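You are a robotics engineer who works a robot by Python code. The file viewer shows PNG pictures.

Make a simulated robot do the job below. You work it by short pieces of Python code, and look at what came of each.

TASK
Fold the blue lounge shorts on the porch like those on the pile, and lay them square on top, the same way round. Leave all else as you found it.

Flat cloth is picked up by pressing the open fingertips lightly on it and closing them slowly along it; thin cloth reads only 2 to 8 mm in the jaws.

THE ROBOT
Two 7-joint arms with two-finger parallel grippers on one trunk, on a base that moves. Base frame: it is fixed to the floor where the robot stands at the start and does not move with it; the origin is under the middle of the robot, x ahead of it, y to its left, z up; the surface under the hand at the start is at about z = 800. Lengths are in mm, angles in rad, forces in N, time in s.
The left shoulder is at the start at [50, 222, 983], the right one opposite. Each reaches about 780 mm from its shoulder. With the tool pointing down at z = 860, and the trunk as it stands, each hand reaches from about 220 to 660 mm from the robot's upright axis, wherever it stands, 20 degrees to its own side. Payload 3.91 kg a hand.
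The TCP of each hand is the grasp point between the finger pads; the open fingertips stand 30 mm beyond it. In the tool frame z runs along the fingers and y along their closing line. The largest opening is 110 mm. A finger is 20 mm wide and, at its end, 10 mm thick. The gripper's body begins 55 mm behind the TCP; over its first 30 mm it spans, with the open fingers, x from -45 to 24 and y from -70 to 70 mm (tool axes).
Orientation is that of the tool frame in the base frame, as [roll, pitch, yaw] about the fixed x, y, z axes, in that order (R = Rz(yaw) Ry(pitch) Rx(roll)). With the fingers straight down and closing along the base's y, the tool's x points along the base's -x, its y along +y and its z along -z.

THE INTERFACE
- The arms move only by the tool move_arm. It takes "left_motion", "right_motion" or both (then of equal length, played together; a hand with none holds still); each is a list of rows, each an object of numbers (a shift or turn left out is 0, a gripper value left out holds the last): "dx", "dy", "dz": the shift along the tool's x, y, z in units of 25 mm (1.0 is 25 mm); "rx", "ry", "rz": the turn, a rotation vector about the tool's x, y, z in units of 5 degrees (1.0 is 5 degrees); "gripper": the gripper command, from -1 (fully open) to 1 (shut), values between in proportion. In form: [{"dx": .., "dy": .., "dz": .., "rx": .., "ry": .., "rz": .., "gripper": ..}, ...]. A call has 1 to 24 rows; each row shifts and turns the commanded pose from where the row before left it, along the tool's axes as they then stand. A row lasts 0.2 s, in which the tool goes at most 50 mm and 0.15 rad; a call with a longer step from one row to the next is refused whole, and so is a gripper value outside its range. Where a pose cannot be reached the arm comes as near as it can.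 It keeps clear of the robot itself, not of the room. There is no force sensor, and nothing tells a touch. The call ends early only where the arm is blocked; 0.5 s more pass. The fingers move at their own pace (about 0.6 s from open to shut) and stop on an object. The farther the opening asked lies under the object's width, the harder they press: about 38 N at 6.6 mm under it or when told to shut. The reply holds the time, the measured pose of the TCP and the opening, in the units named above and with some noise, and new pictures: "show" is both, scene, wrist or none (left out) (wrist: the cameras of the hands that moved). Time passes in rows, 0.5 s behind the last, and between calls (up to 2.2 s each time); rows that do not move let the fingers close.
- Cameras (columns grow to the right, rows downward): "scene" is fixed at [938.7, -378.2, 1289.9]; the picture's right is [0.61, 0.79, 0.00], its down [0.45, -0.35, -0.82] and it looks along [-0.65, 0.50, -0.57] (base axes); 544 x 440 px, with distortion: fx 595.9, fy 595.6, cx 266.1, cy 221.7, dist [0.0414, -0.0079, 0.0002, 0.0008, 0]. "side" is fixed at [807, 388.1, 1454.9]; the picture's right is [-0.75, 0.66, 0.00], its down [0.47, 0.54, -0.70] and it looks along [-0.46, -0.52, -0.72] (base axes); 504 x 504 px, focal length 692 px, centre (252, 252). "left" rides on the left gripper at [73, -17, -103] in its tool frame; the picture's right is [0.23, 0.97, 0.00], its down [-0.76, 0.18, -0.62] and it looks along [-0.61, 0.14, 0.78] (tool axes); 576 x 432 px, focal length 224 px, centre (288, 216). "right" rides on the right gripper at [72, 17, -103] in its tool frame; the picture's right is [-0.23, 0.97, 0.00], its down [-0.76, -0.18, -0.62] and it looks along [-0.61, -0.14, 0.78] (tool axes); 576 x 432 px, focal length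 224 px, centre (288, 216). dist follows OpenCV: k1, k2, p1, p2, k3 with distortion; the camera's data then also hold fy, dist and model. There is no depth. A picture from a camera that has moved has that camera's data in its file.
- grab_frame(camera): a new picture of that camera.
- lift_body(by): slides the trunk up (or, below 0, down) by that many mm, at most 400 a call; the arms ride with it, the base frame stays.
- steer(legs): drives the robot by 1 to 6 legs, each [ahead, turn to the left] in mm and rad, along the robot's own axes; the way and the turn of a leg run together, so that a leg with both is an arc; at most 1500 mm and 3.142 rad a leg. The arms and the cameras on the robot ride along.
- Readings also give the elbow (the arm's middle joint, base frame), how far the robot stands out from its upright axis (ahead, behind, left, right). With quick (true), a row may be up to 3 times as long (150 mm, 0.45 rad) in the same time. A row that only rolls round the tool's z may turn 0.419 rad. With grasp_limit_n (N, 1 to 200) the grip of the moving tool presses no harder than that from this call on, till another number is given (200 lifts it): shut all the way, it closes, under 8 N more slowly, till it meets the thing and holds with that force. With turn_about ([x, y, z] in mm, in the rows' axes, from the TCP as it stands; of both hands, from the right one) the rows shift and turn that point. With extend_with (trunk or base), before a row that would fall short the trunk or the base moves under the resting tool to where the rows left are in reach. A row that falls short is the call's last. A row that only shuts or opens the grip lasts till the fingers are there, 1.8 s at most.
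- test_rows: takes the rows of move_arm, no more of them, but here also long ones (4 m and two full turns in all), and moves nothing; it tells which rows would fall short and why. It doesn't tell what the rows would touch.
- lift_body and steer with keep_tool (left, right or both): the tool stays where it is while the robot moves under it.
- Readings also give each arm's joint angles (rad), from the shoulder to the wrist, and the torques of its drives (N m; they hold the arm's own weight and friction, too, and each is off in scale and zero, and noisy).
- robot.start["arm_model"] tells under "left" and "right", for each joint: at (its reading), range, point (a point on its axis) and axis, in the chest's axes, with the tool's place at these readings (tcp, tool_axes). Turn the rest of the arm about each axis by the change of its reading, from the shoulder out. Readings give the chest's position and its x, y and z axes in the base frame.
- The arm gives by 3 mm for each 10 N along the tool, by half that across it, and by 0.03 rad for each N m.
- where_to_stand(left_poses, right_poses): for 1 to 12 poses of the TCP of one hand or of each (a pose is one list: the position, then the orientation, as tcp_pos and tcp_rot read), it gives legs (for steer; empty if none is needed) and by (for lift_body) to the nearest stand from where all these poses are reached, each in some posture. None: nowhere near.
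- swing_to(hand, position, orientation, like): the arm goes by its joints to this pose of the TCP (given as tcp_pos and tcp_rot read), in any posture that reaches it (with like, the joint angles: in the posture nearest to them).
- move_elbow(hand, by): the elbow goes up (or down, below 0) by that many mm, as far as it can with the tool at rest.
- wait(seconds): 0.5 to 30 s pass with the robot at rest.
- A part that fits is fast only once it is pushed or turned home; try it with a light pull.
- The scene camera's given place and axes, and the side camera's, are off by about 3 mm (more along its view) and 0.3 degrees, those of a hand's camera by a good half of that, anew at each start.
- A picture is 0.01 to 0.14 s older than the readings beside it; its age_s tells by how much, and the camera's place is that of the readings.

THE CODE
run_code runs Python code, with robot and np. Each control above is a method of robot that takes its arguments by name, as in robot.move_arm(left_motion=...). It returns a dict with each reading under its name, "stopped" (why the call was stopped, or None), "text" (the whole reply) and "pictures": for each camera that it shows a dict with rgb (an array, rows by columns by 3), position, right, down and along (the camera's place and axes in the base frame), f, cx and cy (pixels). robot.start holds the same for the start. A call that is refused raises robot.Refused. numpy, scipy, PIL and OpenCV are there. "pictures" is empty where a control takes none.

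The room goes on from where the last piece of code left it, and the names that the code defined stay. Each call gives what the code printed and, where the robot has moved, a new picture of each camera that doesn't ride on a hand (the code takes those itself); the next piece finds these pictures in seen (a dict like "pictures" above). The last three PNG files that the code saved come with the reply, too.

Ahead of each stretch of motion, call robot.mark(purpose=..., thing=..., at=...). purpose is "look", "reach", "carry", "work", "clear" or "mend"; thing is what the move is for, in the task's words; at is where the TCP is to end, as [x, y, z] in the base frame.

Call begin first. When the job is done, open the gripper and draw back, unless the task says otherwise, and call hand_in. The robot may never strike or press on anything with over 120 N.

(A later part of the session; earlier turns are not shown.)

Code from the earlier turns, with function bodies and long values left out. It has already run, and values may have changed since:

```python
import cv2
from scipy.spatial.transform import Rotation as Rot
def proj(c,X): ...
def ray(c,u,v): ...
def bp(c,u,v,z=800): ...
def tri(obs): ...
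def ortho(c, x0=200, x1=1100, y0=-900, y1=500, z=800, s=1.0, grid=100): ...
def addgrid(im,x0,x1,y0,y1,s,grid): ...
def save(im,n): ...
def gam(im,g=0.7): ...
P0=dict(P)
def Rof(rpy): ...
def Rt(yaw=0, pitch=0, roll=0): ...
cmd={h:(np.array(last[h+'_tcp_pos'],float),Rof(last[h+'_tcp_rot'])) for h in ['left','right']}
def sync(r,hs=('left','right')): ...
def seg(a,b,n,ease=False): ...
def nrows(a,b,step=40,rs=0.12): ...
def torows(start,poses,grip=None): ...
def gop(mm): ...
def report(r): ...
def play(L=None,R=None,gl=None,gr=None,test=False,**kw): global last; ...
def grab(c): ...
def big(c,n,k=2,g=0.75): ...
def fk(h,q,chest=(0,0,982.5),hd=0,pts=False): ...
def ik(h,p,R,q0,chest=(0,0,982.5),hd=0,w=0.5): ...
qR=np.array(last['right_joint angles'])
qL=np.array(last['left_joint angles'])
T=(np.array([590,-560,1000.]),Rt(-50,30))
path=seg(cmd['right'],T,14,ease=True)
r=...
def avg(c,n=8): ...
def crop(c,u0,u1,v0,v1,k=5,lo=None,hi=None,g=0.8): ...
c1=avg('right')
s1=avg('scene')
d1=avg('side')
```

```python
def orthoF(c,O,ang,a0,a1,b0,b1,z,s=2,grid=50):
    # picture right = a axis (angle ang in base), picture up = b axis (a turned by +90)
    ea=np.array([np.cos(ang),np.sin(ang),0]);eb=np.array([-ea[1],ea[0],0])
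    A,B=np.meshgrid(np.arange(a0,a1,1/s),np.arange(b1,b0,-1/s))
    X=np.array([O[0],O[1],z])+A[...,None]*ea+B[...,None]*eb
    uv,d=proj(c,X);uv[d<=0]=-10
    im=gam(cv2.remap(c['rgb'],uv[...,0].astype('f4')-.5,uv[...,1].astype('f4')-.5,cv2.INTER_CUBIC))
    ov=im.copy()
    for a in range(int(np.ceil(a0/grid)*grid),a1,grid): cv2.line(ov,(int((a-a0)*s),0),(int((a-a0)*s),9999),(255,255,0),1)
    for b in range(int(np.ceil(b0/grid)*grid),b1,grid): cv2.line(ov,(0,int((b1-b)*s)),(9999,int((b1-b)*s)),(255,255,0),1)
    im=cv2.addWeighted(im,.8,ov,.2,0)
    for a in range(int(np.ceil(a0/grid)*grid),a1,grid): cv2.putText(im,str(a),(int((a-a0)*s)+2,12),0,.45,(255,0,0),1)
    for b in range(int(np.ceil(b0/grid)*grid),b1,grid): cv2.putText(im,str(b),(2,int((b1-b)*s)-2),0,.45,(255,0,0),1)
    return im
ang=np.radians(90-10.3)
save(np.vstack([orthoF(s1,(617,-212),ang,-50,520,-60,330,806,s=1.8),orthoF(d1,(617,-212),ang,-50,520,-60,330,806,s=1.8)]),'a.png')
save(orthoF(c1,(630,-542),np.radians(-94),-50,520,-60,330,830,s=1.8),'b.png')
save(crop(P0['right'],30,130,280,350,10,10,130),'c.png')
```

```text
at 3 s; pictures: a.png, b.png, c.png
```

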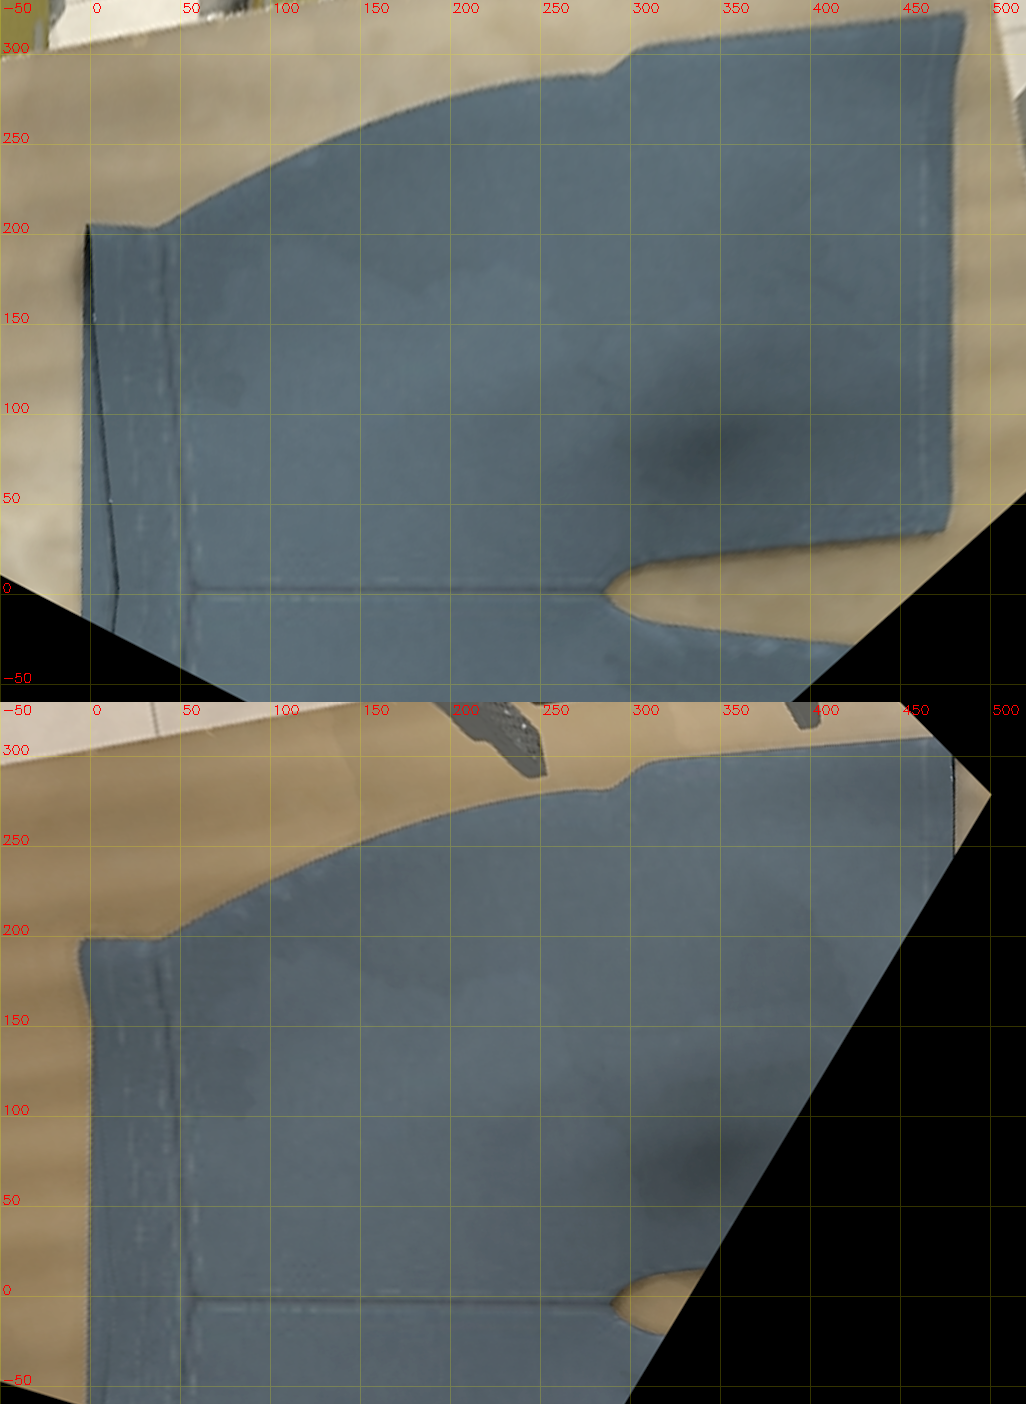

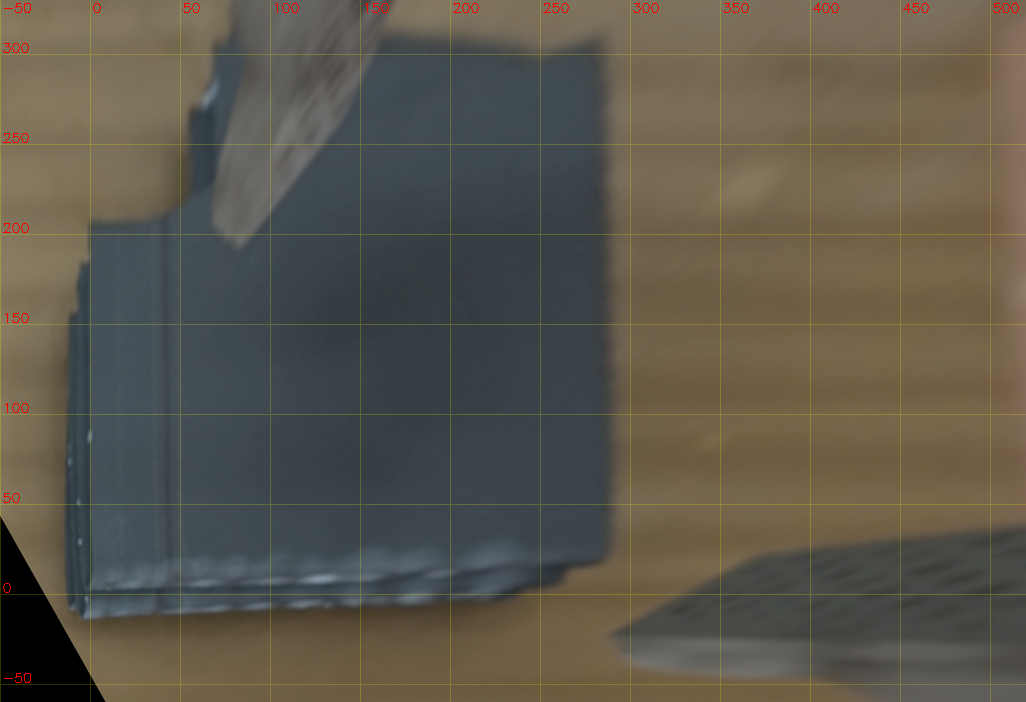

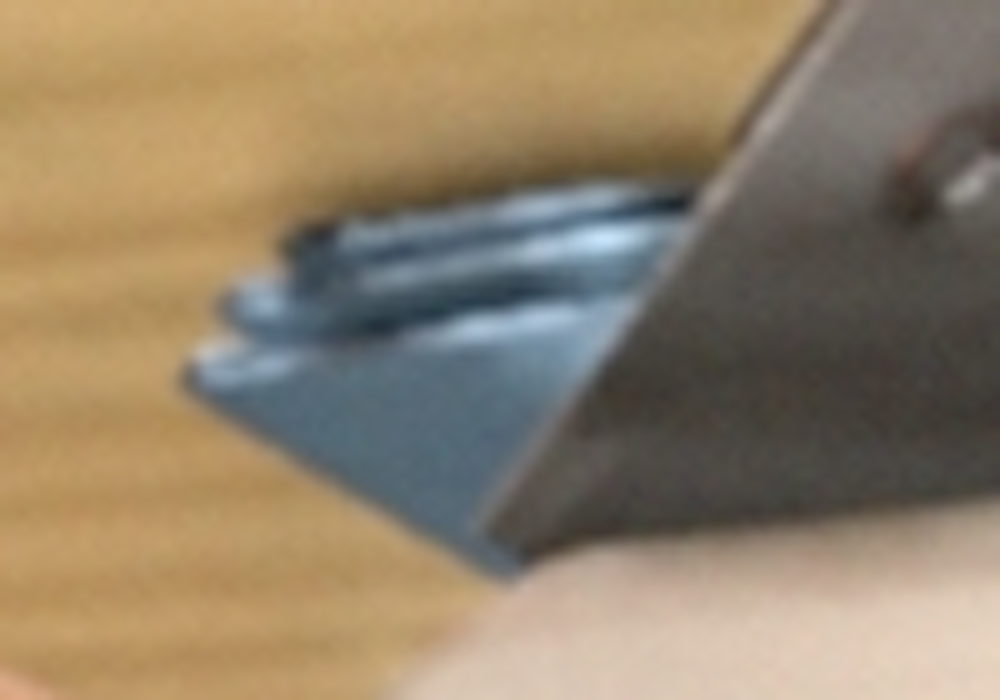

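```python
for a,b in [((48.3,317.8),(228,187.4)),((52,310.5),(225.4,179)),((58.3,304.5),(226,171))]:
    print(tri([(P0['right'],*a),(c1,*b)]))
pp={'waist fold':(512,155),'waist side':(1075,570),'band side':(945,668),'cross inner':(65,937),'cross outer':(620,1035),'notch':(655,1003),'hem top':(1020,800),'hem2':(1003,752),'w2 side':(1050,525),'w3 side':(1017,465),'w2 fold':(447,88),'w3 fold':(492,62)}
for z in [815,825,835,845]:
    print(z,{k:np.round(bp(c1,215+u/5,v/5,z)[:2]).astype(int).tolist() for k,(u,v) in pp.items()})
```

```text
(array([ 622.63342743, -806.55587289,  844.0681359 ]), [array([ 1.2, -0.4]), array([-0.7,  0.9])])
(array([ 617.7975029 , -805.95103621,  828.15438423]), [array([ 1.4, -0.4]), array([-0.8,  1. ])])
(array([ 618.42462426, -803.30448502,  812.50884281]), [array([ 1.2, -0.3]), array([-0.8,  0.9])])
815 {'waist fold': [641, -545], 'waist side': [857, -563], 'band side': [856, -605], 'cross inner': [636, -852], 'cross outer': [944, -869], 'notch': [936, -832], 'hem top': [957, -643], 'hem2': [920, -626], 'w2 side': [833, -556], 'w3 side': [804, -547], 'w2 fold': [624, -542], 'w3 fold': [629, -535]}
825 {'waist fold': [636, -542], 'waist side': [843, -558], 'band side': [843, -599], 'cross inner': [632, -835], 'cross outer': [927, -852], 'notch': [918, -816], 'hem top': [939, -636], 'hem2': [903, -619], 'w2 side': [820, -551], 'w3 side': [793, -544], 'w2 fold': [620, -538], 'w3 fold': [625, -532]}
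835 {'waist fold': [631, -538], 'waist side': [829, -554], 'band side': [829, -593], 'cross inner': [627, -818], 'cross outer': [909, -834], 'notch': [901, -800], 'hem top': [921, -628], 'hem2': [887, -612], 'w2 side': [807, -547], 'w3 side': [781, -540], 'w2 fold': [616, -535], 'w3 fold': [620, -528]}
845 {'waist fold': [627, -534], 'waist side': [815, -549], 'band side': [815, -587], 'cross inner': [623, -802], 'cross outer': [892, -817], 'notch': [884, -784], 'hem top': [903, -620], 'hem2': [870, -605], 'w2 side': [794, -543], 'w3 side': [769, -536], 'w2 fold': [612, -531], 'w3 fold': [616, -525]}
at 3 s; pictures: none, as the robot has not moved
```

```python
def pose6(p,R): return [float(x) for x in list(p)+list(Rot.from_matrix(R).as_euler('xyz'))]
for x in [650,700,750,800,850,900,950,1000]:
    r=robot.where_to_stand(left_poses=[pose6([x,222,835],Rt(-90))],right_poses=[pose6([x,-222,835],Rt(90))])
    print(x,r['text'])
d=ray(c1,300,242);t=(-1262-c1['position'][1])/d[1];print('corner',c1['position']+t*d)
print('table',[np.round(bp(c1,u/2,v/2,800)) for u,v in [(120,441),(600,470),(1150,170),(0,320)]])
save(crop(s1,0,250,0,310,4,0,255),'a.png')
for z in [1000,900,850,800,750,700,650,600]:
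    print(z,np.round(proj(s1,[0,0,z])[0]),np.round(proj(s1,[100,0,z])[0]))
```

```text
650 legs: [[150.0, 0.0]]
by: 0.0
700 legs: [[225.0, 0.0]]
by: -100.0
750 legs: [[225.0, 0.0]]
by: -100.0
800 legs: [[225.0, 0.0]]
by: -100.0
850 legs: None
by: None
900 legs: None
by: None
950 legs: None
by: None
1000 legs: None
by: None
corner [ 1060.72555504 -1262.           791.84371367]
table [array([  314., -1137.,   800.]), array([  991., -1150.,   800.]), array([1040., -445.,  800.]), array([ 308., -893.,  800.])]
1000 [98. 26.] [126.  42.]
900 [107.  85.] [135. 104.]
850 [112. 112.] [139. 133.]
800 [116. 138.] [142. 159.]
750 [120. 162.] [146. 184.]
700 [123. 185.] [149. 208.]
650 [127. 207.] [152. 231.]
600 [130. 228.] [155. 252.]
at 3 s; pictures: scene, side, a.png
```

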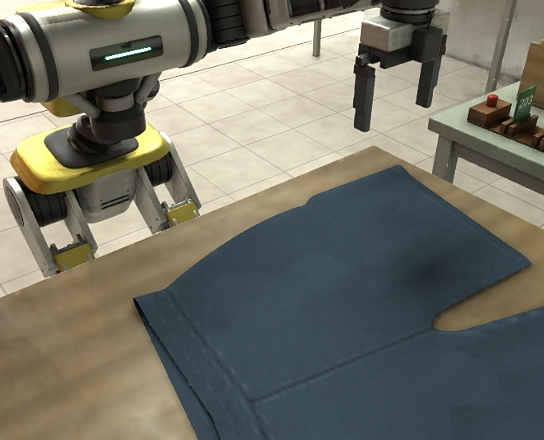

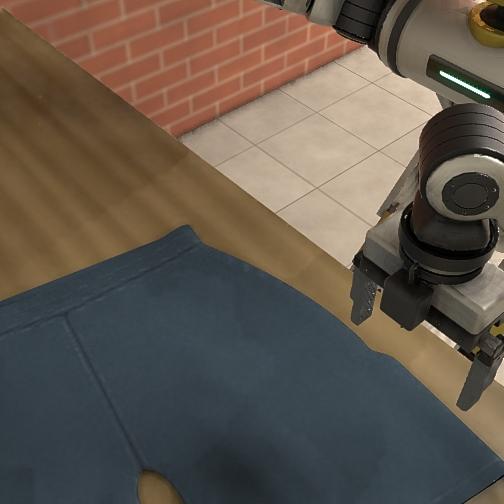

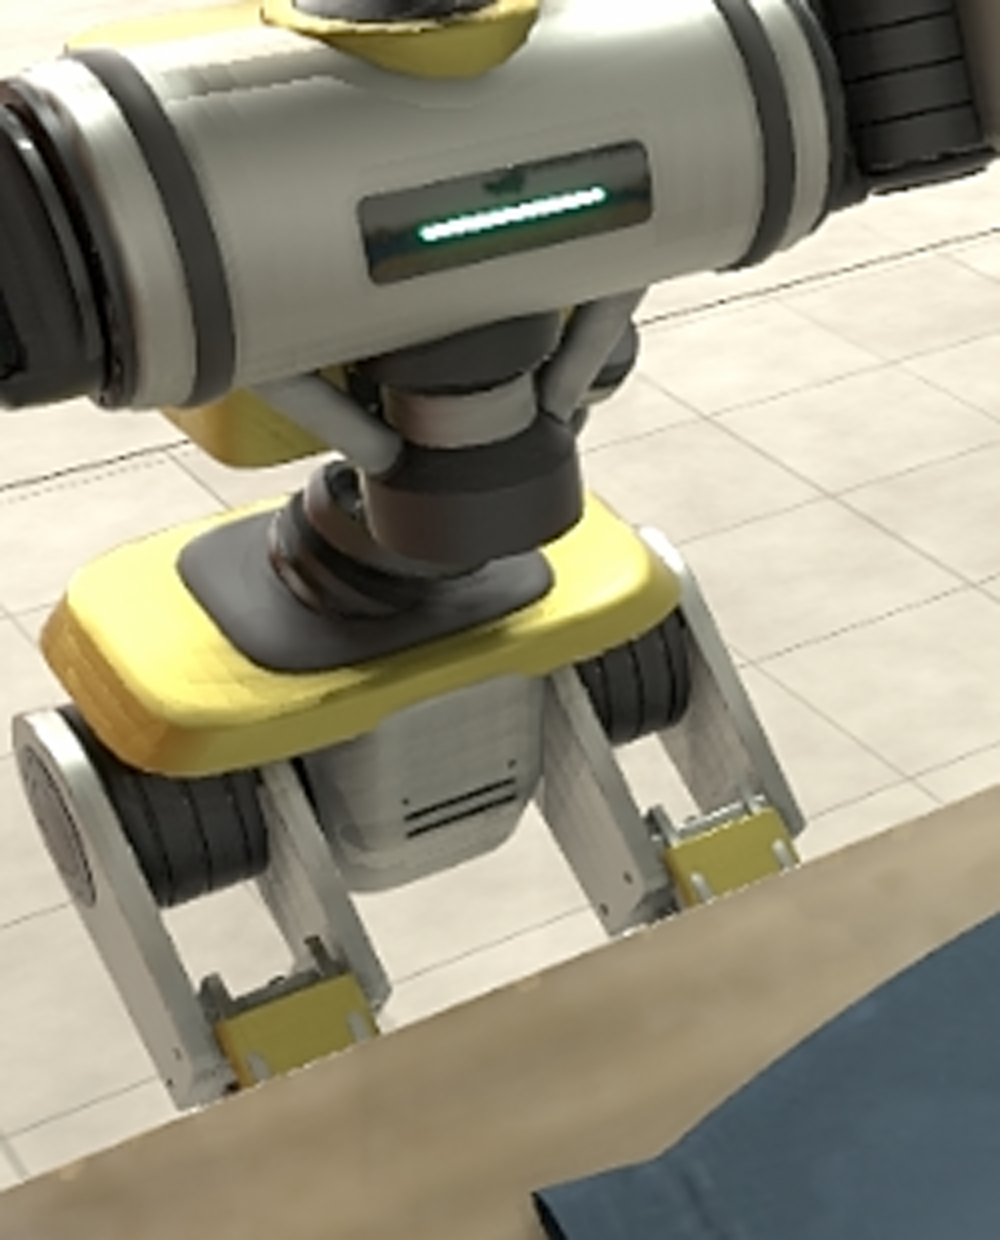

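```python
def bpy(c,u,v,y):
    d=ray(c,u,v);return c['position']+d*(y-c['position'][1])/d[1]
for n,(u,v,y) in {'plate front':(460/4,690/4,0),'drum front bottom':(520/4,555/4,0),'drum front top':(520/4,485/4,0),'chest front':(510/4,215/4,0),'belly':(470/4,830/4,0),'rknee':(295/4,1010/4,-115),'lknee':(725/4,840/4,115),'rhip':(55/4,810/4,-165)}.items():
    print(n,np.round(bpy(s1,u,v,y)))
for nm,L,R in [('pile',[830,-600,880],[830,-800,880]),('pile2',[700,-550,880],[700,-800,880]),('back',[-300,222,880],[-300,-222,880]),('far high',[850,222,900],[850,-222,900]),('820',[820,222,835],[820,-222,835])]:
    r=robot.where_to_stand(left_poses=[pose6(L,Rt(-90))],right_poses=[pose6(R,Rt(90))]);print(nm,r['text'])
for x in [850,900,950,1000,1050]:
    r=robot.where_to_stand(left_poses=[pose6([x,222,835],Rt(0,45)@Rot.from_euler('z',np.pi).as_matrix())]);print(x,r['text'])
```

```text
plate front [-32.   0. 714.]
drum front bottom [ 62.  -0. 823.]
drum front top [ 72.   0. 860.]
chest front [ 99.   0. 982.]
belly [-50.   0. 624.]
rknee [ -14. -115.  584.]
lknee [  4. 115. 600.]
rhip [-166. -165.  641.]
pile legs: None
by: None
pile2 legs: [[0.0, -1.25], [711.5, 0.0], [0.0, 1.25]]
by: -100.0
back legs: []
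by: 0.0
far high legs: None
by: None
820 legs: None
by: None
850 legs: [[150.0, 0.0], [0.0, -0.262]]
by: 0.0
900 legs: [[225.0, 0.0], [0.0, -0.262]]
by: -100.0
950 legs: [[225.0, 0.0], [0.0, -0.262]]
by: -100.0
1000 legs: [[225.0, 0.0], [0.0, -0.262]]
by: -100.0
1050 legs: None
by: None
at 3 s; pictures: scene, side
```

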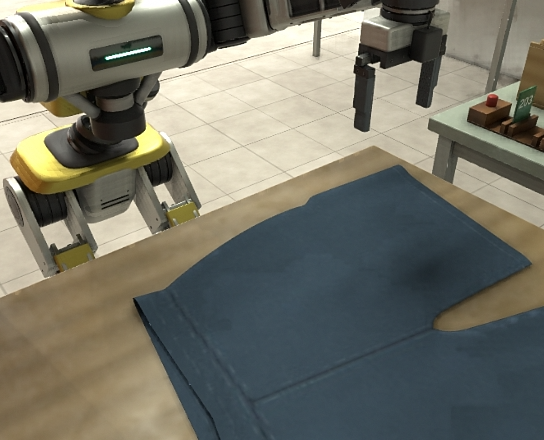

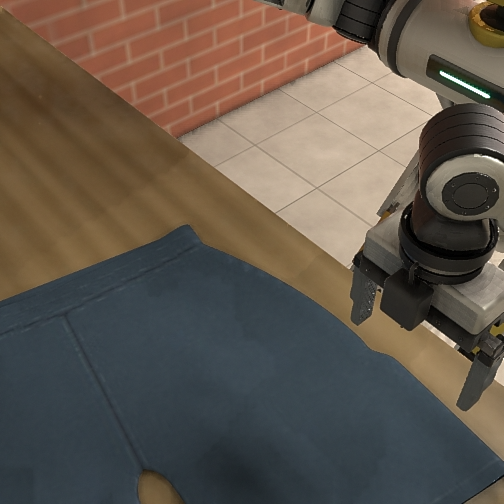

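```python
O=np.array([617,-212,0.]);ea=np.array([np.cos(ang),np.sin(ang),0]);eb=np.array([-ea[1],ea[0],0]);ez=np.array([0,0,1.])
def S(a,b,z): return O+a*ea+b*eb+z*ez
Y0=np.degrees(ang)-90
def foldpose(h,th,tilt_end=26,zt=803,zend=814):
    a,b,sg=(436,296,1) if h=='left' else (40,183,-1)
    t=th/180
    tilt=tilt_end*min(1,t*1.6)
    R=Rot.from_rotvec(-ea*np.radians(tilt)).as_matrix()@Rt(Y0+sg*th)
    tip=S(a,b*np.cos(np.radians(th)),zt+(zend-zt)*t+0.87*b*np.sin(np.radians(th)))
    return tip-30*R[:,2],R
for dz in [0,100]:
  print('trunk',dz)
  for h,q0 in [('left',qL),('right',qR)]:
    q=q0.copy()
    for th in [0,20,40,60,61,80,100,120,140,160,180]:
        ch,hd=((0,0,982.5+dz),0) if th<=60 else ((205,-46,982.5+dz),np.radians(-25))
        p,R=foldpose(h,th)
        for k in range(3): q,e=ik(h,p,R,q,ch,hd)
        print(h,th,np.round(p),np.round(q,2),round(e,1))
```

```text
trunk 0
left 0 [404. 270. 833.] [ 1.67  1.09 -1.56  1.96 -1.49  1.65 -2.45] 0.0
left 20 [419. 267. 922.] [ 1.84  1.04 -1.47  1.87 -1.39  1.78 -2.11] 0.0
left 40 [ 467.  258. 1001.] [ 1.97  0.87 -1.45  1.58 -1.38  1.86 -1.86] 0.0
left 60 [ 542.  245. 1059.] [ 2.05  0.6  -1.47  1.11 -1.46  1.84 -1.73] 0.0
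left 61 [ 547.  244. 1061.] [ 1.08  2.1  -0.18  2.09 -0.92  1.98 -1.46] 0.0
left 80 [ 635.  228. 1090.] [ 0.62  2.19  0.    1.85 -0.98  1.73 -1.28] 0.0
left 100 [ 734.  210. 1090.] [ 0.23  2.27  0.1   1.62 -0.99  1.47 -1.05] 0.0
left 120 [ 828.  193. 1060.] [-0.14  2.33  0.16  1.38 -0.93  1.24 -0.81] 0.0
left 140 [ 905.  179. 1004.] [-0.51  2.4   0.23  1.1  -0.81  1.1  -0.58] 0.0
left 160 [956. 170. 928.] [-0.83  2.44  0.27  0.9  -0.68  0.97 -0.33] 0.0
left 180 [973. 166. 841.] [-1.04  2.45  0.26  0.85 -0.58  0.81 -0.04] 0.0
right 0 [ 444. -140.  833.] [ 1.59  0.65 -1.46  1.76 -1.54  1.69 -1.85] 0.0
right 20 [ 453. -141.  889.] [ 1.69  0.64 -1.42  1.74 -1.51  1.75 -1.5 ] 0.0
right 40 [ 481. -147.  937.] [ 1.79  0.6  -1.4   1.62 -1.53  1.8  -1.24] 0.0
right 60 [ 527. -155.  974.] [ 1.85  0.52 -1.4   1.41 -1.59  1.79 -1.04] 0.0
right 61 [ 530. -155.  975.] [ 1.93  0.17 -1.31  1.82 -1.39  1.75 -0.64] 0.0
right 80 [ 584. -165.  993.] [ 1.96  0.13 -1.34  1.63 -1.48  1.72 -0.47] 0.0
right 100 [ 644. -176.  993.] [ 1.94  0.08 -1.4   1.44 -1.59  1.64 -0.27] 0.0
right 120 [ 701. -187.  975.] [ 1.89 -0.   -1.45  1.24 -1.69  1.54 -0.05] 0.0
right 140 [ 749. -195.  941.] [ 1.81 -0.1  -1.48  0.99 -1.74  1.46  0.15] 0.0
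right 160 [ 780. -201.  894.] [ 1.72 -0.18 -1.51  0.81 -1.79  1.36  0.41] 0.0
right 180 [ 791. -203.  841.] [ 1.62 -0.21 -1.54  0.75 -1.85  1.28  0.74] 0.0
trunk 100
left 0 [404. 270. 833.] [ 1.5   1.08 -1.68  1.95 -1.67  1.42 -2.44] 0.0
left 20 [419. 267. 922.] [ 1.66  1.09 -1.58  1.97 -1.56  1.56 -2.1 ] 0.0
left 40 [ 467.  258. 1001.] [ 1.79  0.97 -1.51  1.76 -1.49  1.65 -1.82] 0.0
left 60 [ 542.  245. 1059.] [ 1.87  0.74 -1.49  1.38 -1.52  1.67 -1.62] 0.0
left 61 [ 547.  244. 1061.] [ 1.74  2.03 -0.9   2.38 -1.14  1.98 -1.39] 0.0
left 80 [ 635.  228. 1090.] [ 1.66  1.74 -0.89  2.14 -1.35  1.97 -1.06] 0.0
left 100 [ 734.  210. 1090.] [ 1.61  1.52 -0.96  1.89 -1.6   1.86 -0.82] 0.0
left 120 [ 828.  193. 1060.] [ 1.54  1.34 -1.02  1.61 -1.78  1.68 -0.58] 0.0
left 140 [ 905.  179. 1004.] [ 1.45  1.15 -1.07  1.29 -1.89  1.51 -0.36] 0.0
left 160 [956. 170. 928.] [ 1.35  0.99 -1.09  1.01 -1.93  1.31 -0.13] 0.0
left 180 [973. 166. 841.] [ 1.21  0.88 -1.08  0.81 -1.94  1.11  0.15] 0.0
right 0 [ 444. -140.  833.] [ 1.42  0.65 -1.57  1.75 -1.7   1.5  -1.86] 0.0
right 20 [ 453. -141.  889.] [ 1.51  0.67 -1.51  1.8  -1.69  1.58 -1.49] 0.0
right 40 [ 481. -147.  937.] [ 1.6   0.64 -1.47  1.72 -1.69  1.64 -1.19] 0.0
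right 60 [ 527. -155.  974.] [ 1.65  0.59 -1.44  1.56 -1.73  1.65 -0.96] 0.0
right 61 [ 530. -155.  975.] [ 1.69  0.18 -1.41  1.97 -1.64  1.68 -0.55] 0.0
right 80 [ 584. -165.  993.] [ 1.71  0.15 -1.41  1.8  -1.71  1.66 -0.37] 0.0
right 100 [ 644. -176.  993.] [ 1.69  0.11 -1.42  1.6  -1.83  1.59 -0.17] 0.0
right 120 [ 701. -187.  975.] [ 1.64  0.03 -1.44  1.38 -1.93  1.5   0.03] 0.0
right 140 [ 749. -195.  941.] [ 1.56 -0.07 -1.45  1.11 -1.99  1.4   0.23] 0.0
right 160 [ 780. -201.  894.] [ 1.47 -0.17 -1.45  0.86 -2.05  1.29  0.46] 0.0
right 180 [ 791. -203.  841.] [ 1.37 -0.23 -1.45  0.71 -2.12  1.18  0.74] 0.0
at 3 s; pictures: none, as the robot has not moved
```

```python
TL=(S(461.5,296,878),Rt(Y0));TR=(S(14.5,183,878),Rt(Y0))
robot.mark(purpose='reach',thing='near hem and waist corners of the blue shorts',at=list(S(461.5,296,830)))
r=robot.lift_body(by=130);sync(r);report(r)
n=max(nrows(cmd['left'],TL,36),nrows(cmd['right'],TR,36))
pl=seg(cmd['left'],TL,n,True);pr=seg(cmd['right'],TR,n,True)
t=play(pl,pr,test=True)
if 'short' not in t['text']:
    g=list(np.linspace(-1,gop(55),n))
    r=play(pl,pr,g,g)
    cl=avg('left',3);cr=avg('right',3)
    save(np.hstack([orthoF(cl,O,ang,380,540,220,360,804,s=4,grid=20),orthoF(cr,O,ang,-60,100,110,250,804,s=4,grid=20)]),'a.png')
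    save(gam(np.hstack([cl['rgb'],cr['rgb']])),'b.png')
```

```text
t 5.5 stopped None base [-2.8, -2.7, -0.001] chest [-0.2, 0.5, 1114.0]
left [459.2, 210.8, 1104.9] [-3.141, -0.001, -3.141] open 110.0 err [0. 0. 0.] q [1.901, 0.724, -1.442, 1.541, -1.321, 1.92, -2.262] tq [11.58, -1.44, 6.04, -1.4, 0.27, 0.11, -0.03] elb [272.6, 403.2, 1191.4]
right [590.6, -557.6, 1126.8] [3.138, 0.522, 2.265] open 110.0 err [0. 0. 0.] q [1.991, 0.733, -1.784, 0.532, -1.785, 1.45, -2.515] tq [13.56, -3.53, 4.53, 0.19, -0.06, -0.3, -0.04] elb [264.9, -406.4, 1206.5]
every row is in reach
t 8.8 stopped None base [-2.8, -2.7, -0.001] chest [-0.5, 0.3, 1113.6]
left [408.1, 295.8, 878.5] [3.14, -0.002, 2.964] open 55.0 err [-0.2  0.8  0.5] q [1.59, 1.133, -1.744, 1.92, -1.616, 1.424, -2.529] tq [8.09, 0.63, 5.76, 0.32, 0.08, -0.06, 0.07] elb [196.3, 484.4, 1112.0]
right [439.2, -167.2, 880.5] [3.14, -0.001, 2.96] open 54.7 err [-0.3 -2.2  2.5] q [1.655, 0.726, -1.82, 1.803, -1.552, 1.365, -1.895] tq [11.12, -0.05, 7.52, 0.55, 0.14, -0.08, 0.07] elb [280.8, -406.7, 1127.8]
at 9 s; pictures: scene, side, a.png, b.png
```

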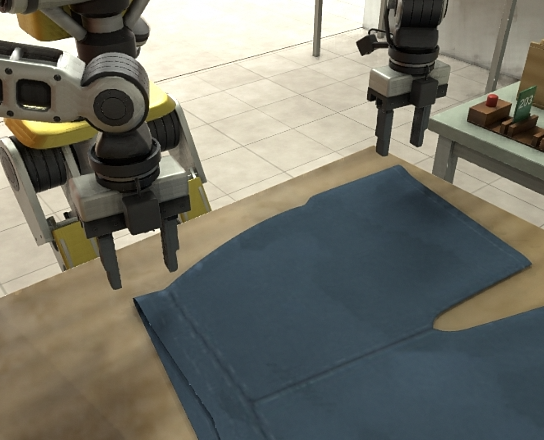

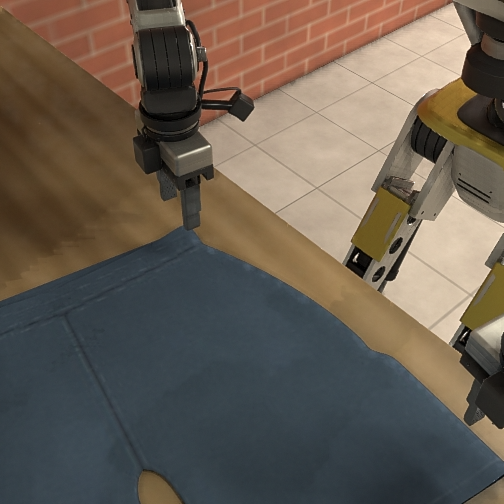

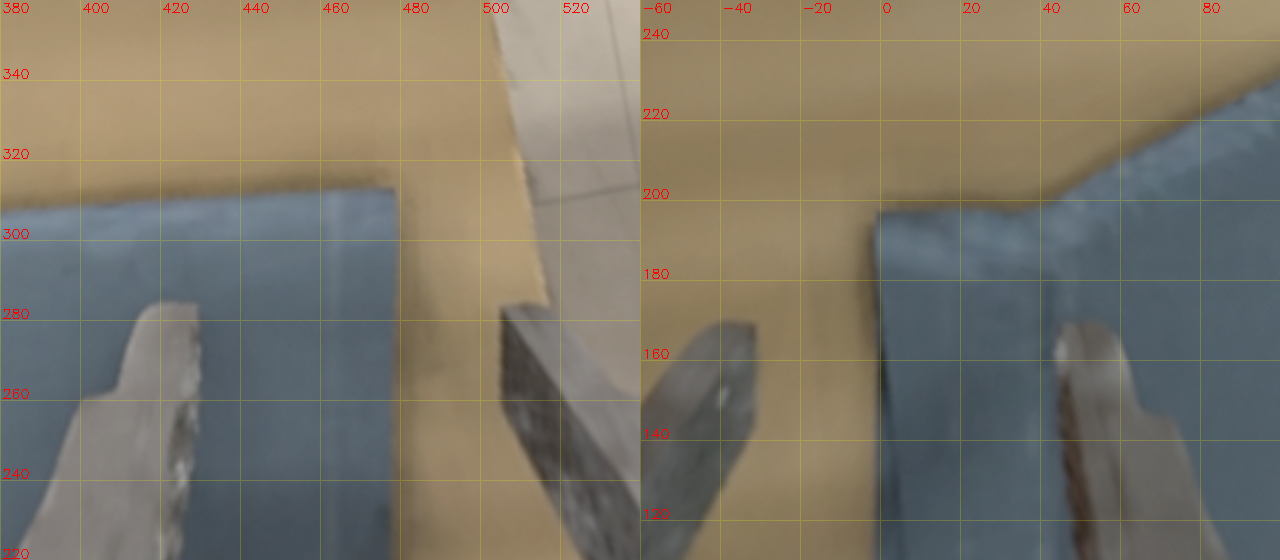

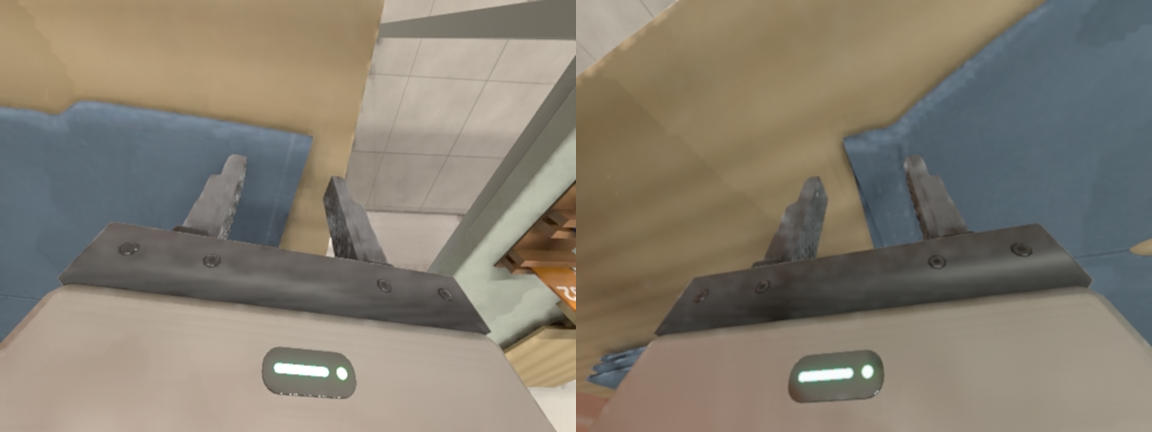

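```python
TL=(S(461.5,296,833),Rt(Y0));TR=(S(14.5,182,833),Rt(Y0))
r=play(seg(cmd['left'],TL,4,True),seg(cmd['right'],TR,4,True))
TL=(S(461.5,296,828.5),Rt(Y0));TR=(S(14.5,182,828.5),Rt(Y0))
r=play(seg(cmd['left'],TL,2),seg(cmd['right'],TR,2))
def hands(n='b.png',k=3):
    global cl,cr
    cl=grab('left');cr=grab('right')
    save(np.hstack([crop(cl,180,400,90,270,k,0,200),crop(cr,176,396,90,270,k,0,200)]),n)
hands()
```

```text
t 9.9 stopped None base [-2.8, -2.7, -0.001] chest [-0.4, 0.5, 1113.7]
left [408.4, 294.6, 833.7] [3.14, -0.002, 2.964] open 55.0 err [ 0.1 -0.4  0.7] q [1.494, 1.107, -1.777, 1.885, -1.691, 1.323, -2.522] tq [8.51, 0.59, 5.81, 0.63, 0.14, 0.0, 0.06] elb [203.2, 479.9, 1097.0]
right [439.7, -167.6, 834.3] [3.138, 0.001, 2.96] open 54.7 err [-0.8 -2.4  1.3] q [1.566, 0.705, -1.855, 1.765, -1.63, 1.285, -1.894] tq [11.43, 0.48, 7.24, 0.88, 0.18, -0.06, -0.02] elb [290.6, -402.4, 1107.1]
t 10.8 stopped None base [-2.8, -2.7, -0.001] chest [0.1, -0.2, 1113.5]
left [407.7, 295.1, 832.9] [-3.139, 0.003, 2.965] open 54.8 err [-0.6  0.1  4.4] q [1.489, 1.107, -1.777, 1.883, -1.695, 1.314, -2.522] tq [6.49, 0.63, 4.42, 0.77, 0.32, -0.14, 0.0] elb [203.2, 479.9, 1097.0]
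right [439.6, -166.6, 832.3] [3.135, 0.002, 2.963] open 54.3 err [-0.9 -1.4  3.8] q [1.56, 0.705, -1.857, 1.763, -1.635, 1.279, -1.895] tq [10.0, 0.91, 6.21, 0.9, 0.21, -0.17, -0.02] elb [287.8, -399.3, 1101.6]
at 11 s; pictures: scene, side, b.png
```

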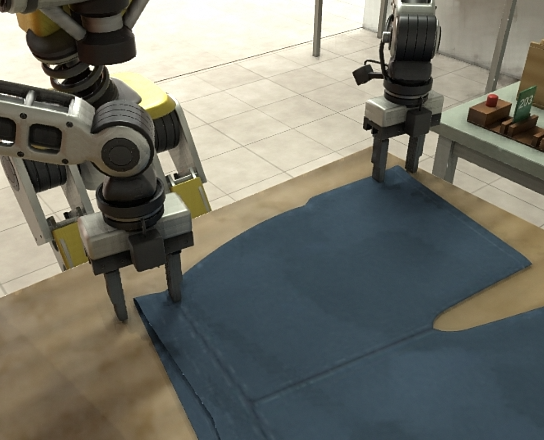

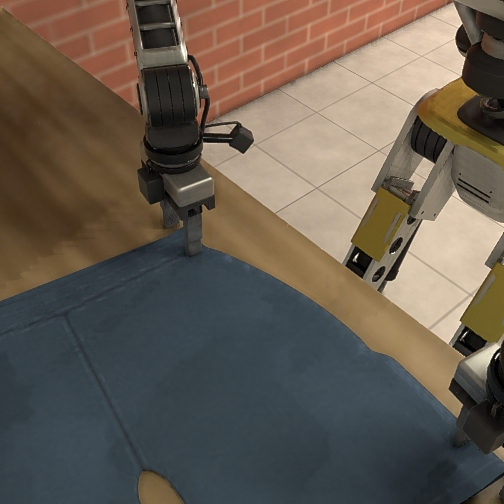

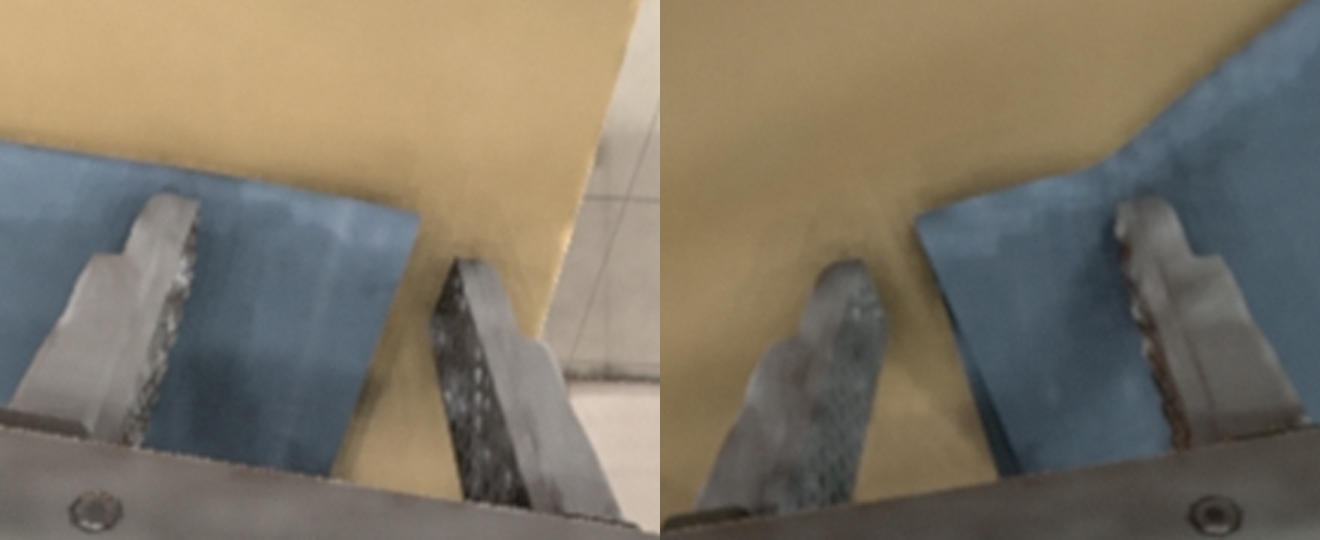

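```python
n=8
ops=np.linspace(55,0,n+1)[1:]
pl=[(S(461.5-(55-max(o,4))/2,296,829),Rt(Y0)) for o in ops];pr=[(S(14.5+(55-max(o,4))/2,182,829),Rt(Y0)) for o in ops]
g=[gop(o) for o in ops]
r=play(pl+pl[-1:],pr+pr[-1:],g+[1],g+[1])
hands()
```

```text
t 12.8 stopped None base [-2.8, -2.7, -0.001] chest [0.3, -0.2, 1113.3]
left [403.4, 269.4, 831.6] [-3.141, -0.001, 2.969] open 3.6 err [-0.3 -0.5  2.6] q [1.482, 1.059, -1.77, 1.916, -1.709, 1.325, -2.436] tq [7.06, -0.18, 4.81, 1.13, 0.31, -0.06, 0.04] elb [212.2, 471.8, 1093.9]
right [444.0, -142.3, 832.8] [-3.14, 0.005, 2.959] open 6.1 err [-1.1 -2.2  3.8] q [1.555, 0.625, -1.845, 1.724, -1.634, 1.295, -1.848] tq [9.83, -0.09, 6.43, 1.06, 0.42, -0.29, -0.03] elb [302.8, -381.1, 1101.7]
at 13 s; pictures: scene, side, b.png
```

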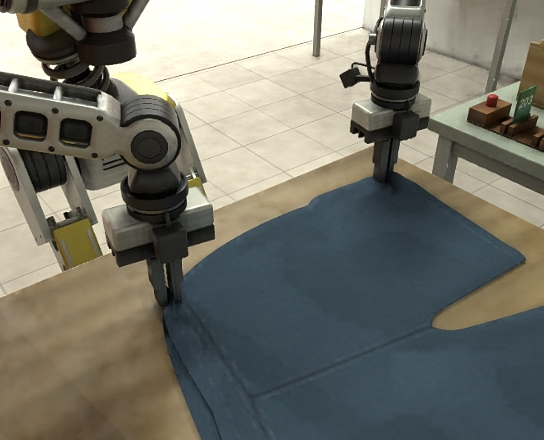

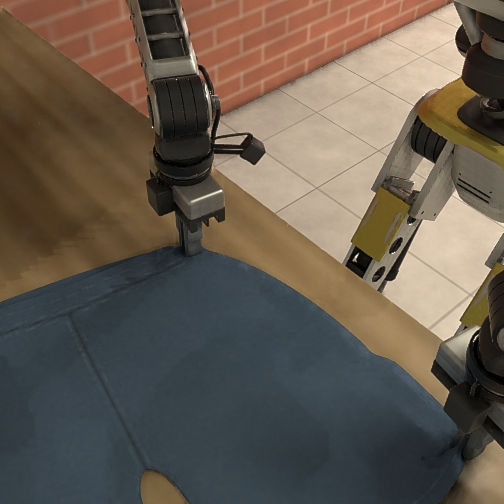

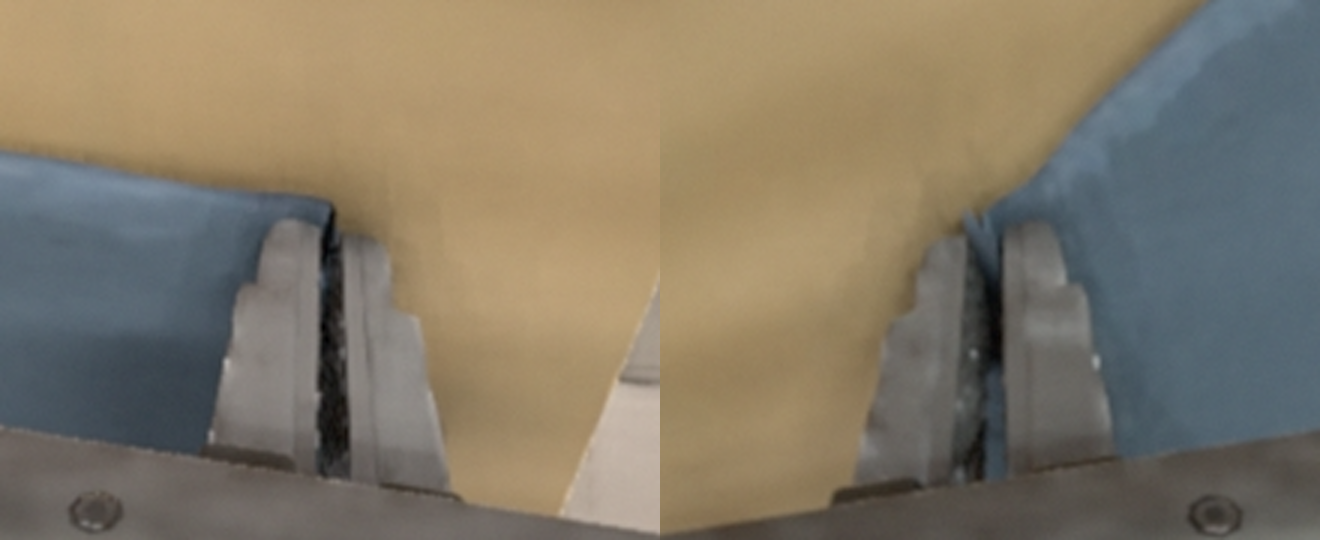

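```python
s2=avg('scene',4);d2=avg('side',4)
save(np.hstack([crop(s2,330,450,130,250,5,10,140),crop(s2,120,240,250,370,5,10,140)]),'a.png')
save(np.hstack([crop(d2,384,504,384,504,5,10,140),crop(d2,130,250,190,310,5,10,140)]),'b.png')
save(np.vstack([orthoF(s2,O,ang,-50,520,-60,330,805,s=1.8),orthoF(cl,O,ang,-50,520,-60,330,805,s=1.8)]),'c.png')
```

```text
at 13 s; pictures: a.png, b.png, c.png
```

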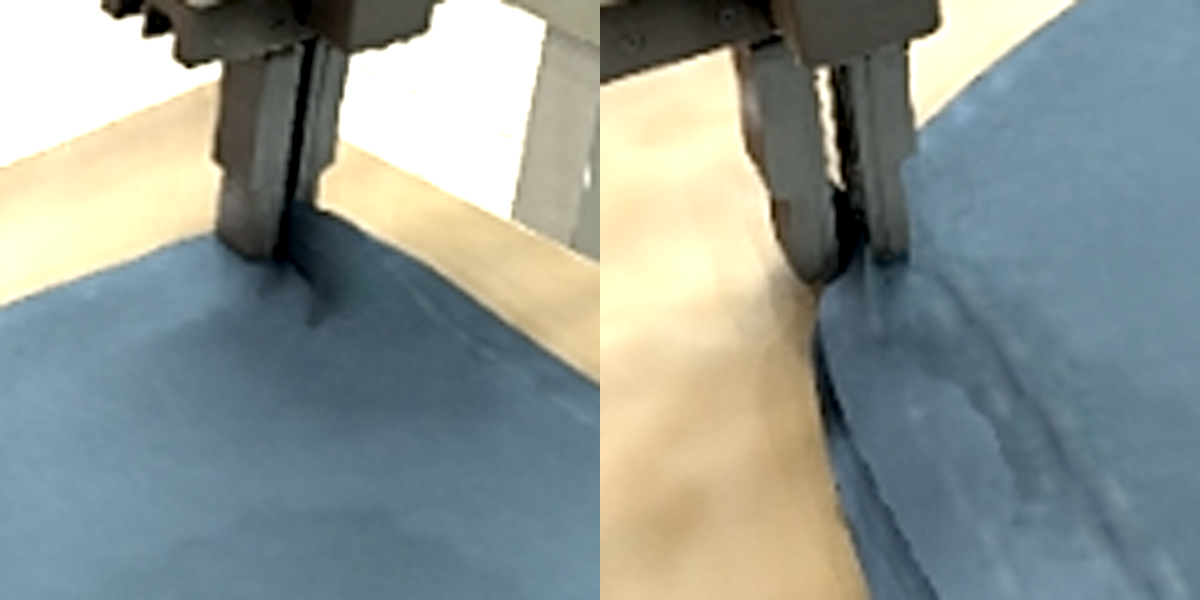

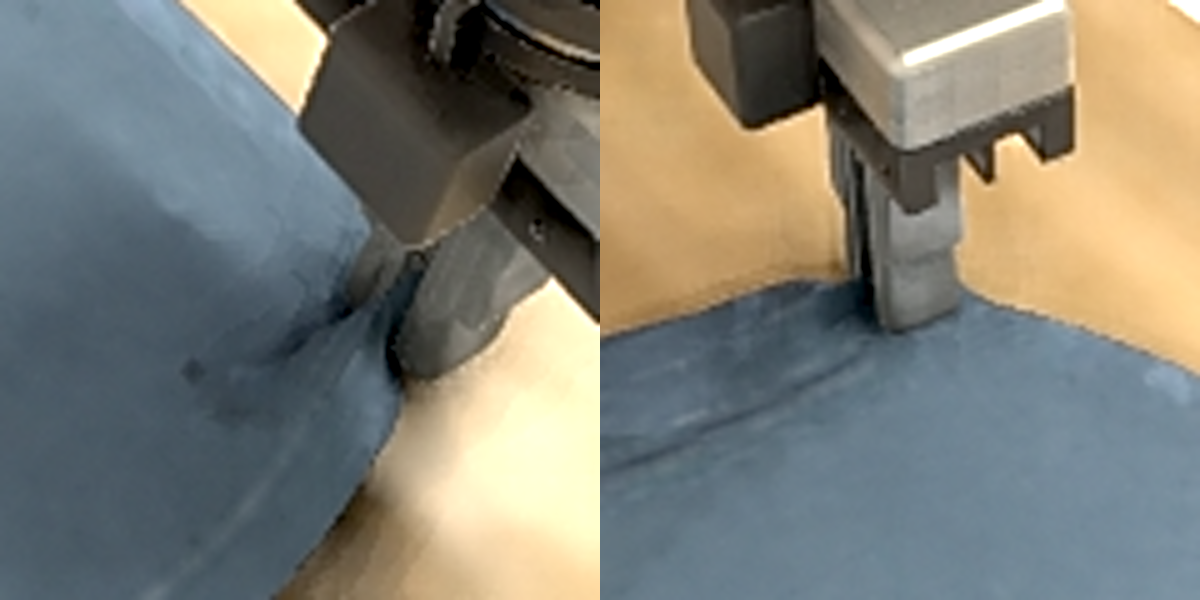

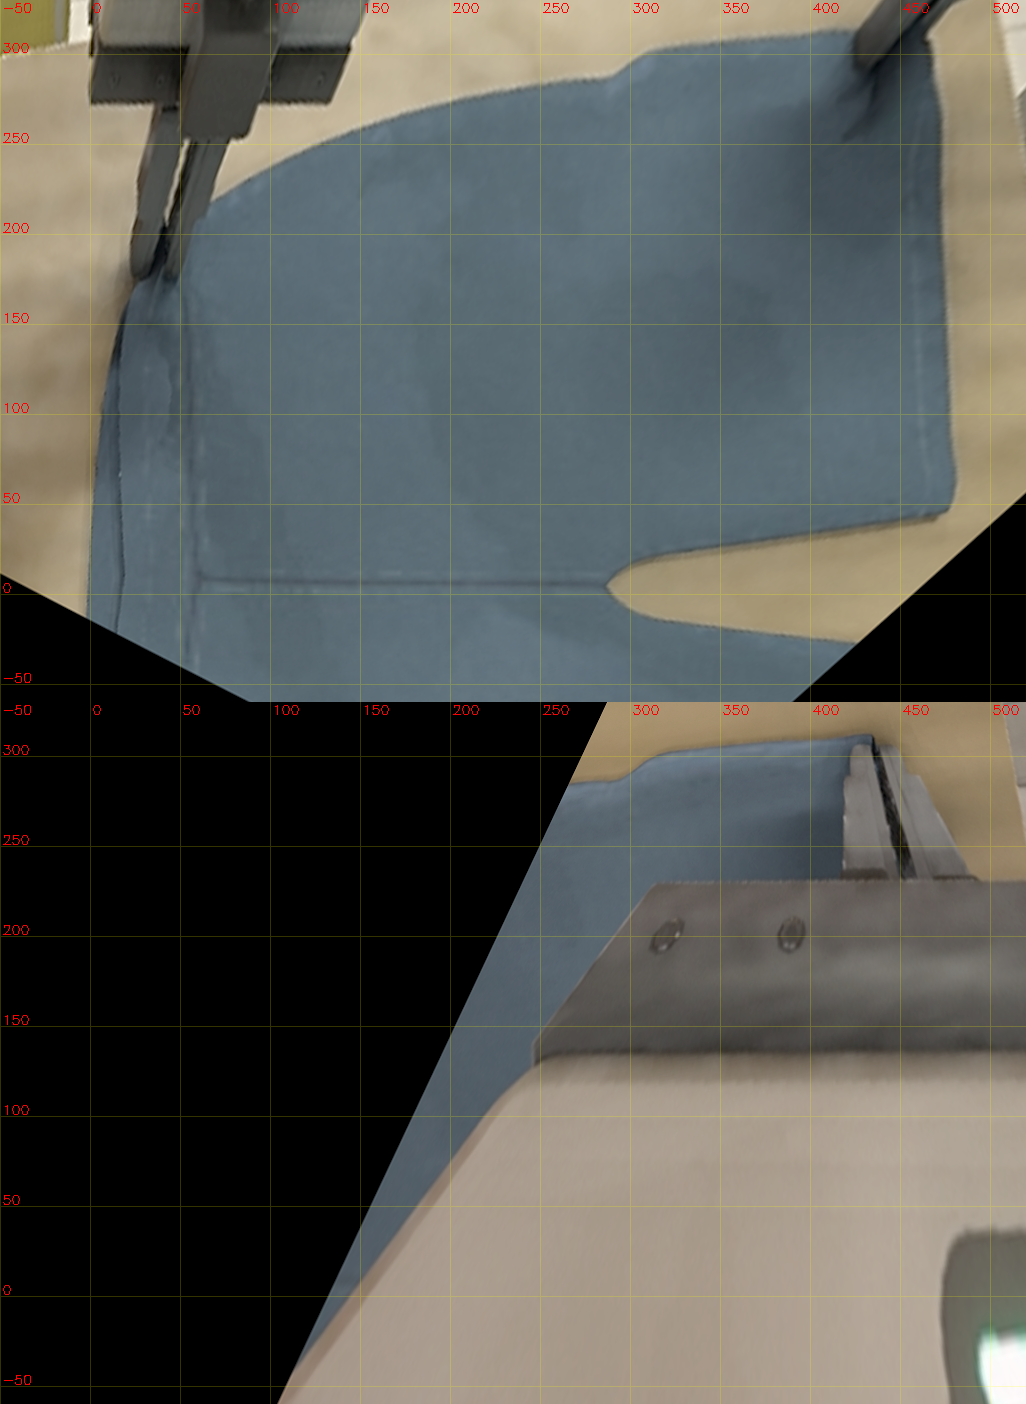

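```python
def foldpose(h,th,tilt_end=30,zt=802,zend=816):
    a,b,sg=(436,296,1) if h=='left' else (40,182,-1)
    t=th/180
    tilt=tilt_end*min(1,t*1.8)
    R=Rot.from_rotvec(-ea*np.radians(tilt)).as_matrix()@Rt(Y0+sg*th)
    tip=S(a,b*np.cos(np.radians(th)),zt+(zend-zt)*t+0.87*b*np.sin(np.radians(th)))
    return tip-30*R[:,2],R
ths=[2,5,9,14,19,24,29,34,39,44,49,54,59,64,68,71,72]
pl=[foldpose('left',t) for t in ths];pr=[foldpose('right',t) for t in ths]
t=play(pl,pr,test=True)
if 'short' not in t['text']:
    robot.mark(purpose='work',thing='fold the near half of the blue shorts over the far half',at=list(foldpose('left',180)[0]))
    r=play(pl,pr)
    hands()
```

```text
every row is in reach
t 16.6 stopped None base [-2.8, -2.7, -0.001] chest [-0.0, 0.4, 1112.0]
left [594.5, 234.7, 1082.9] [-2.783, 0.115, -2.044] open 3.3 err [ 0.4 -0.6  2.5] q [1.84, 0.663, -1.524, 1.251, -1.588, 1.494, -1.468] tq [12.8, 0.34, 6.25, -0.64, -0.26, -0.32, 0.12] elb [288.7, 390.6, 1181.6]
right [558.6, -162.1, 989.0] [2.779, 0.115, 1.684] open 5.1 err [ 0.6 -1.5  2.9] q [1.794, 0.586, -1.723, 1.546, -1.728, 1.389, -0.728] tq [13.06, 1.01, 7.49, -0.53, -0.38, 0.0, 0.08] elb [303.7, -371.3, 1167.4]
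at 17 s; pictures: scene, side, b.png
```

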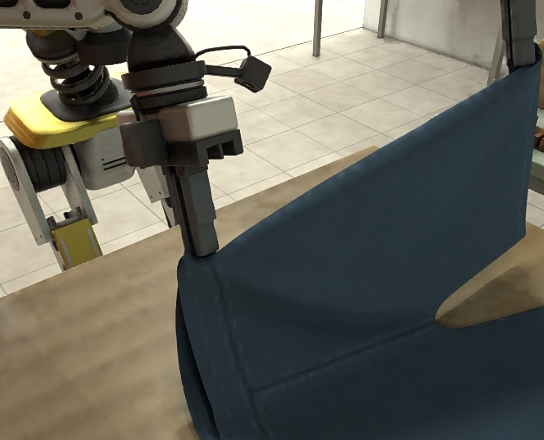

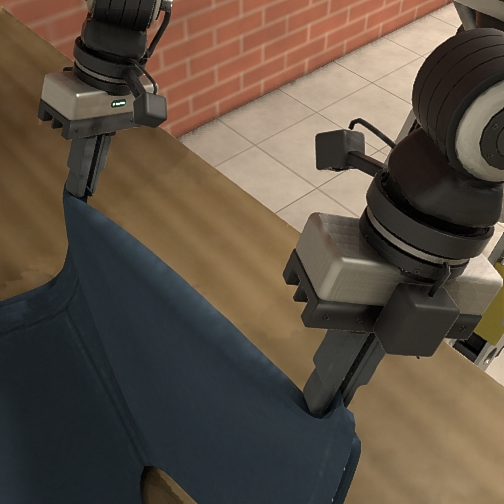

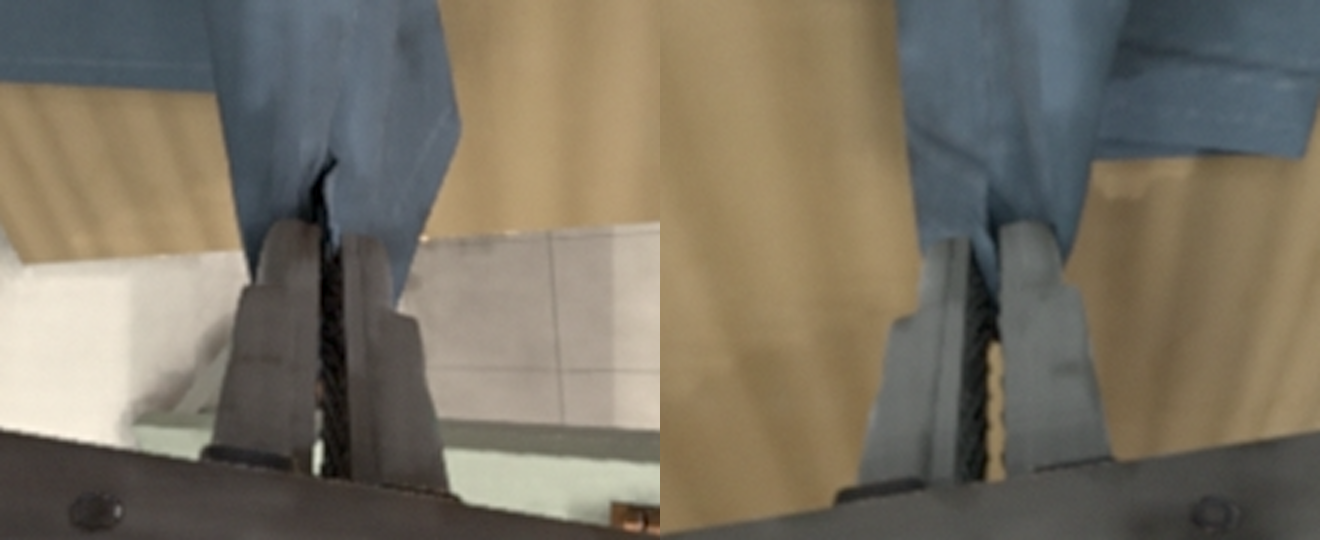

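```python
cl=avg('left',3);cr=avg('right',3)
save(gam(np.hstack([cl['rgb'],cr['rgb']])),'a.png')
save(np.vstack([orthoF(cl,O,ang,-50,520,-360,40,805,s=1.8),orthoF(cr,O,ang,-50,520,-360,40,805,s=1.8)]),'c.png')
cl72,cr72=cl,cr
```

```text
at 18 s; pictures: a.png, c.png
```

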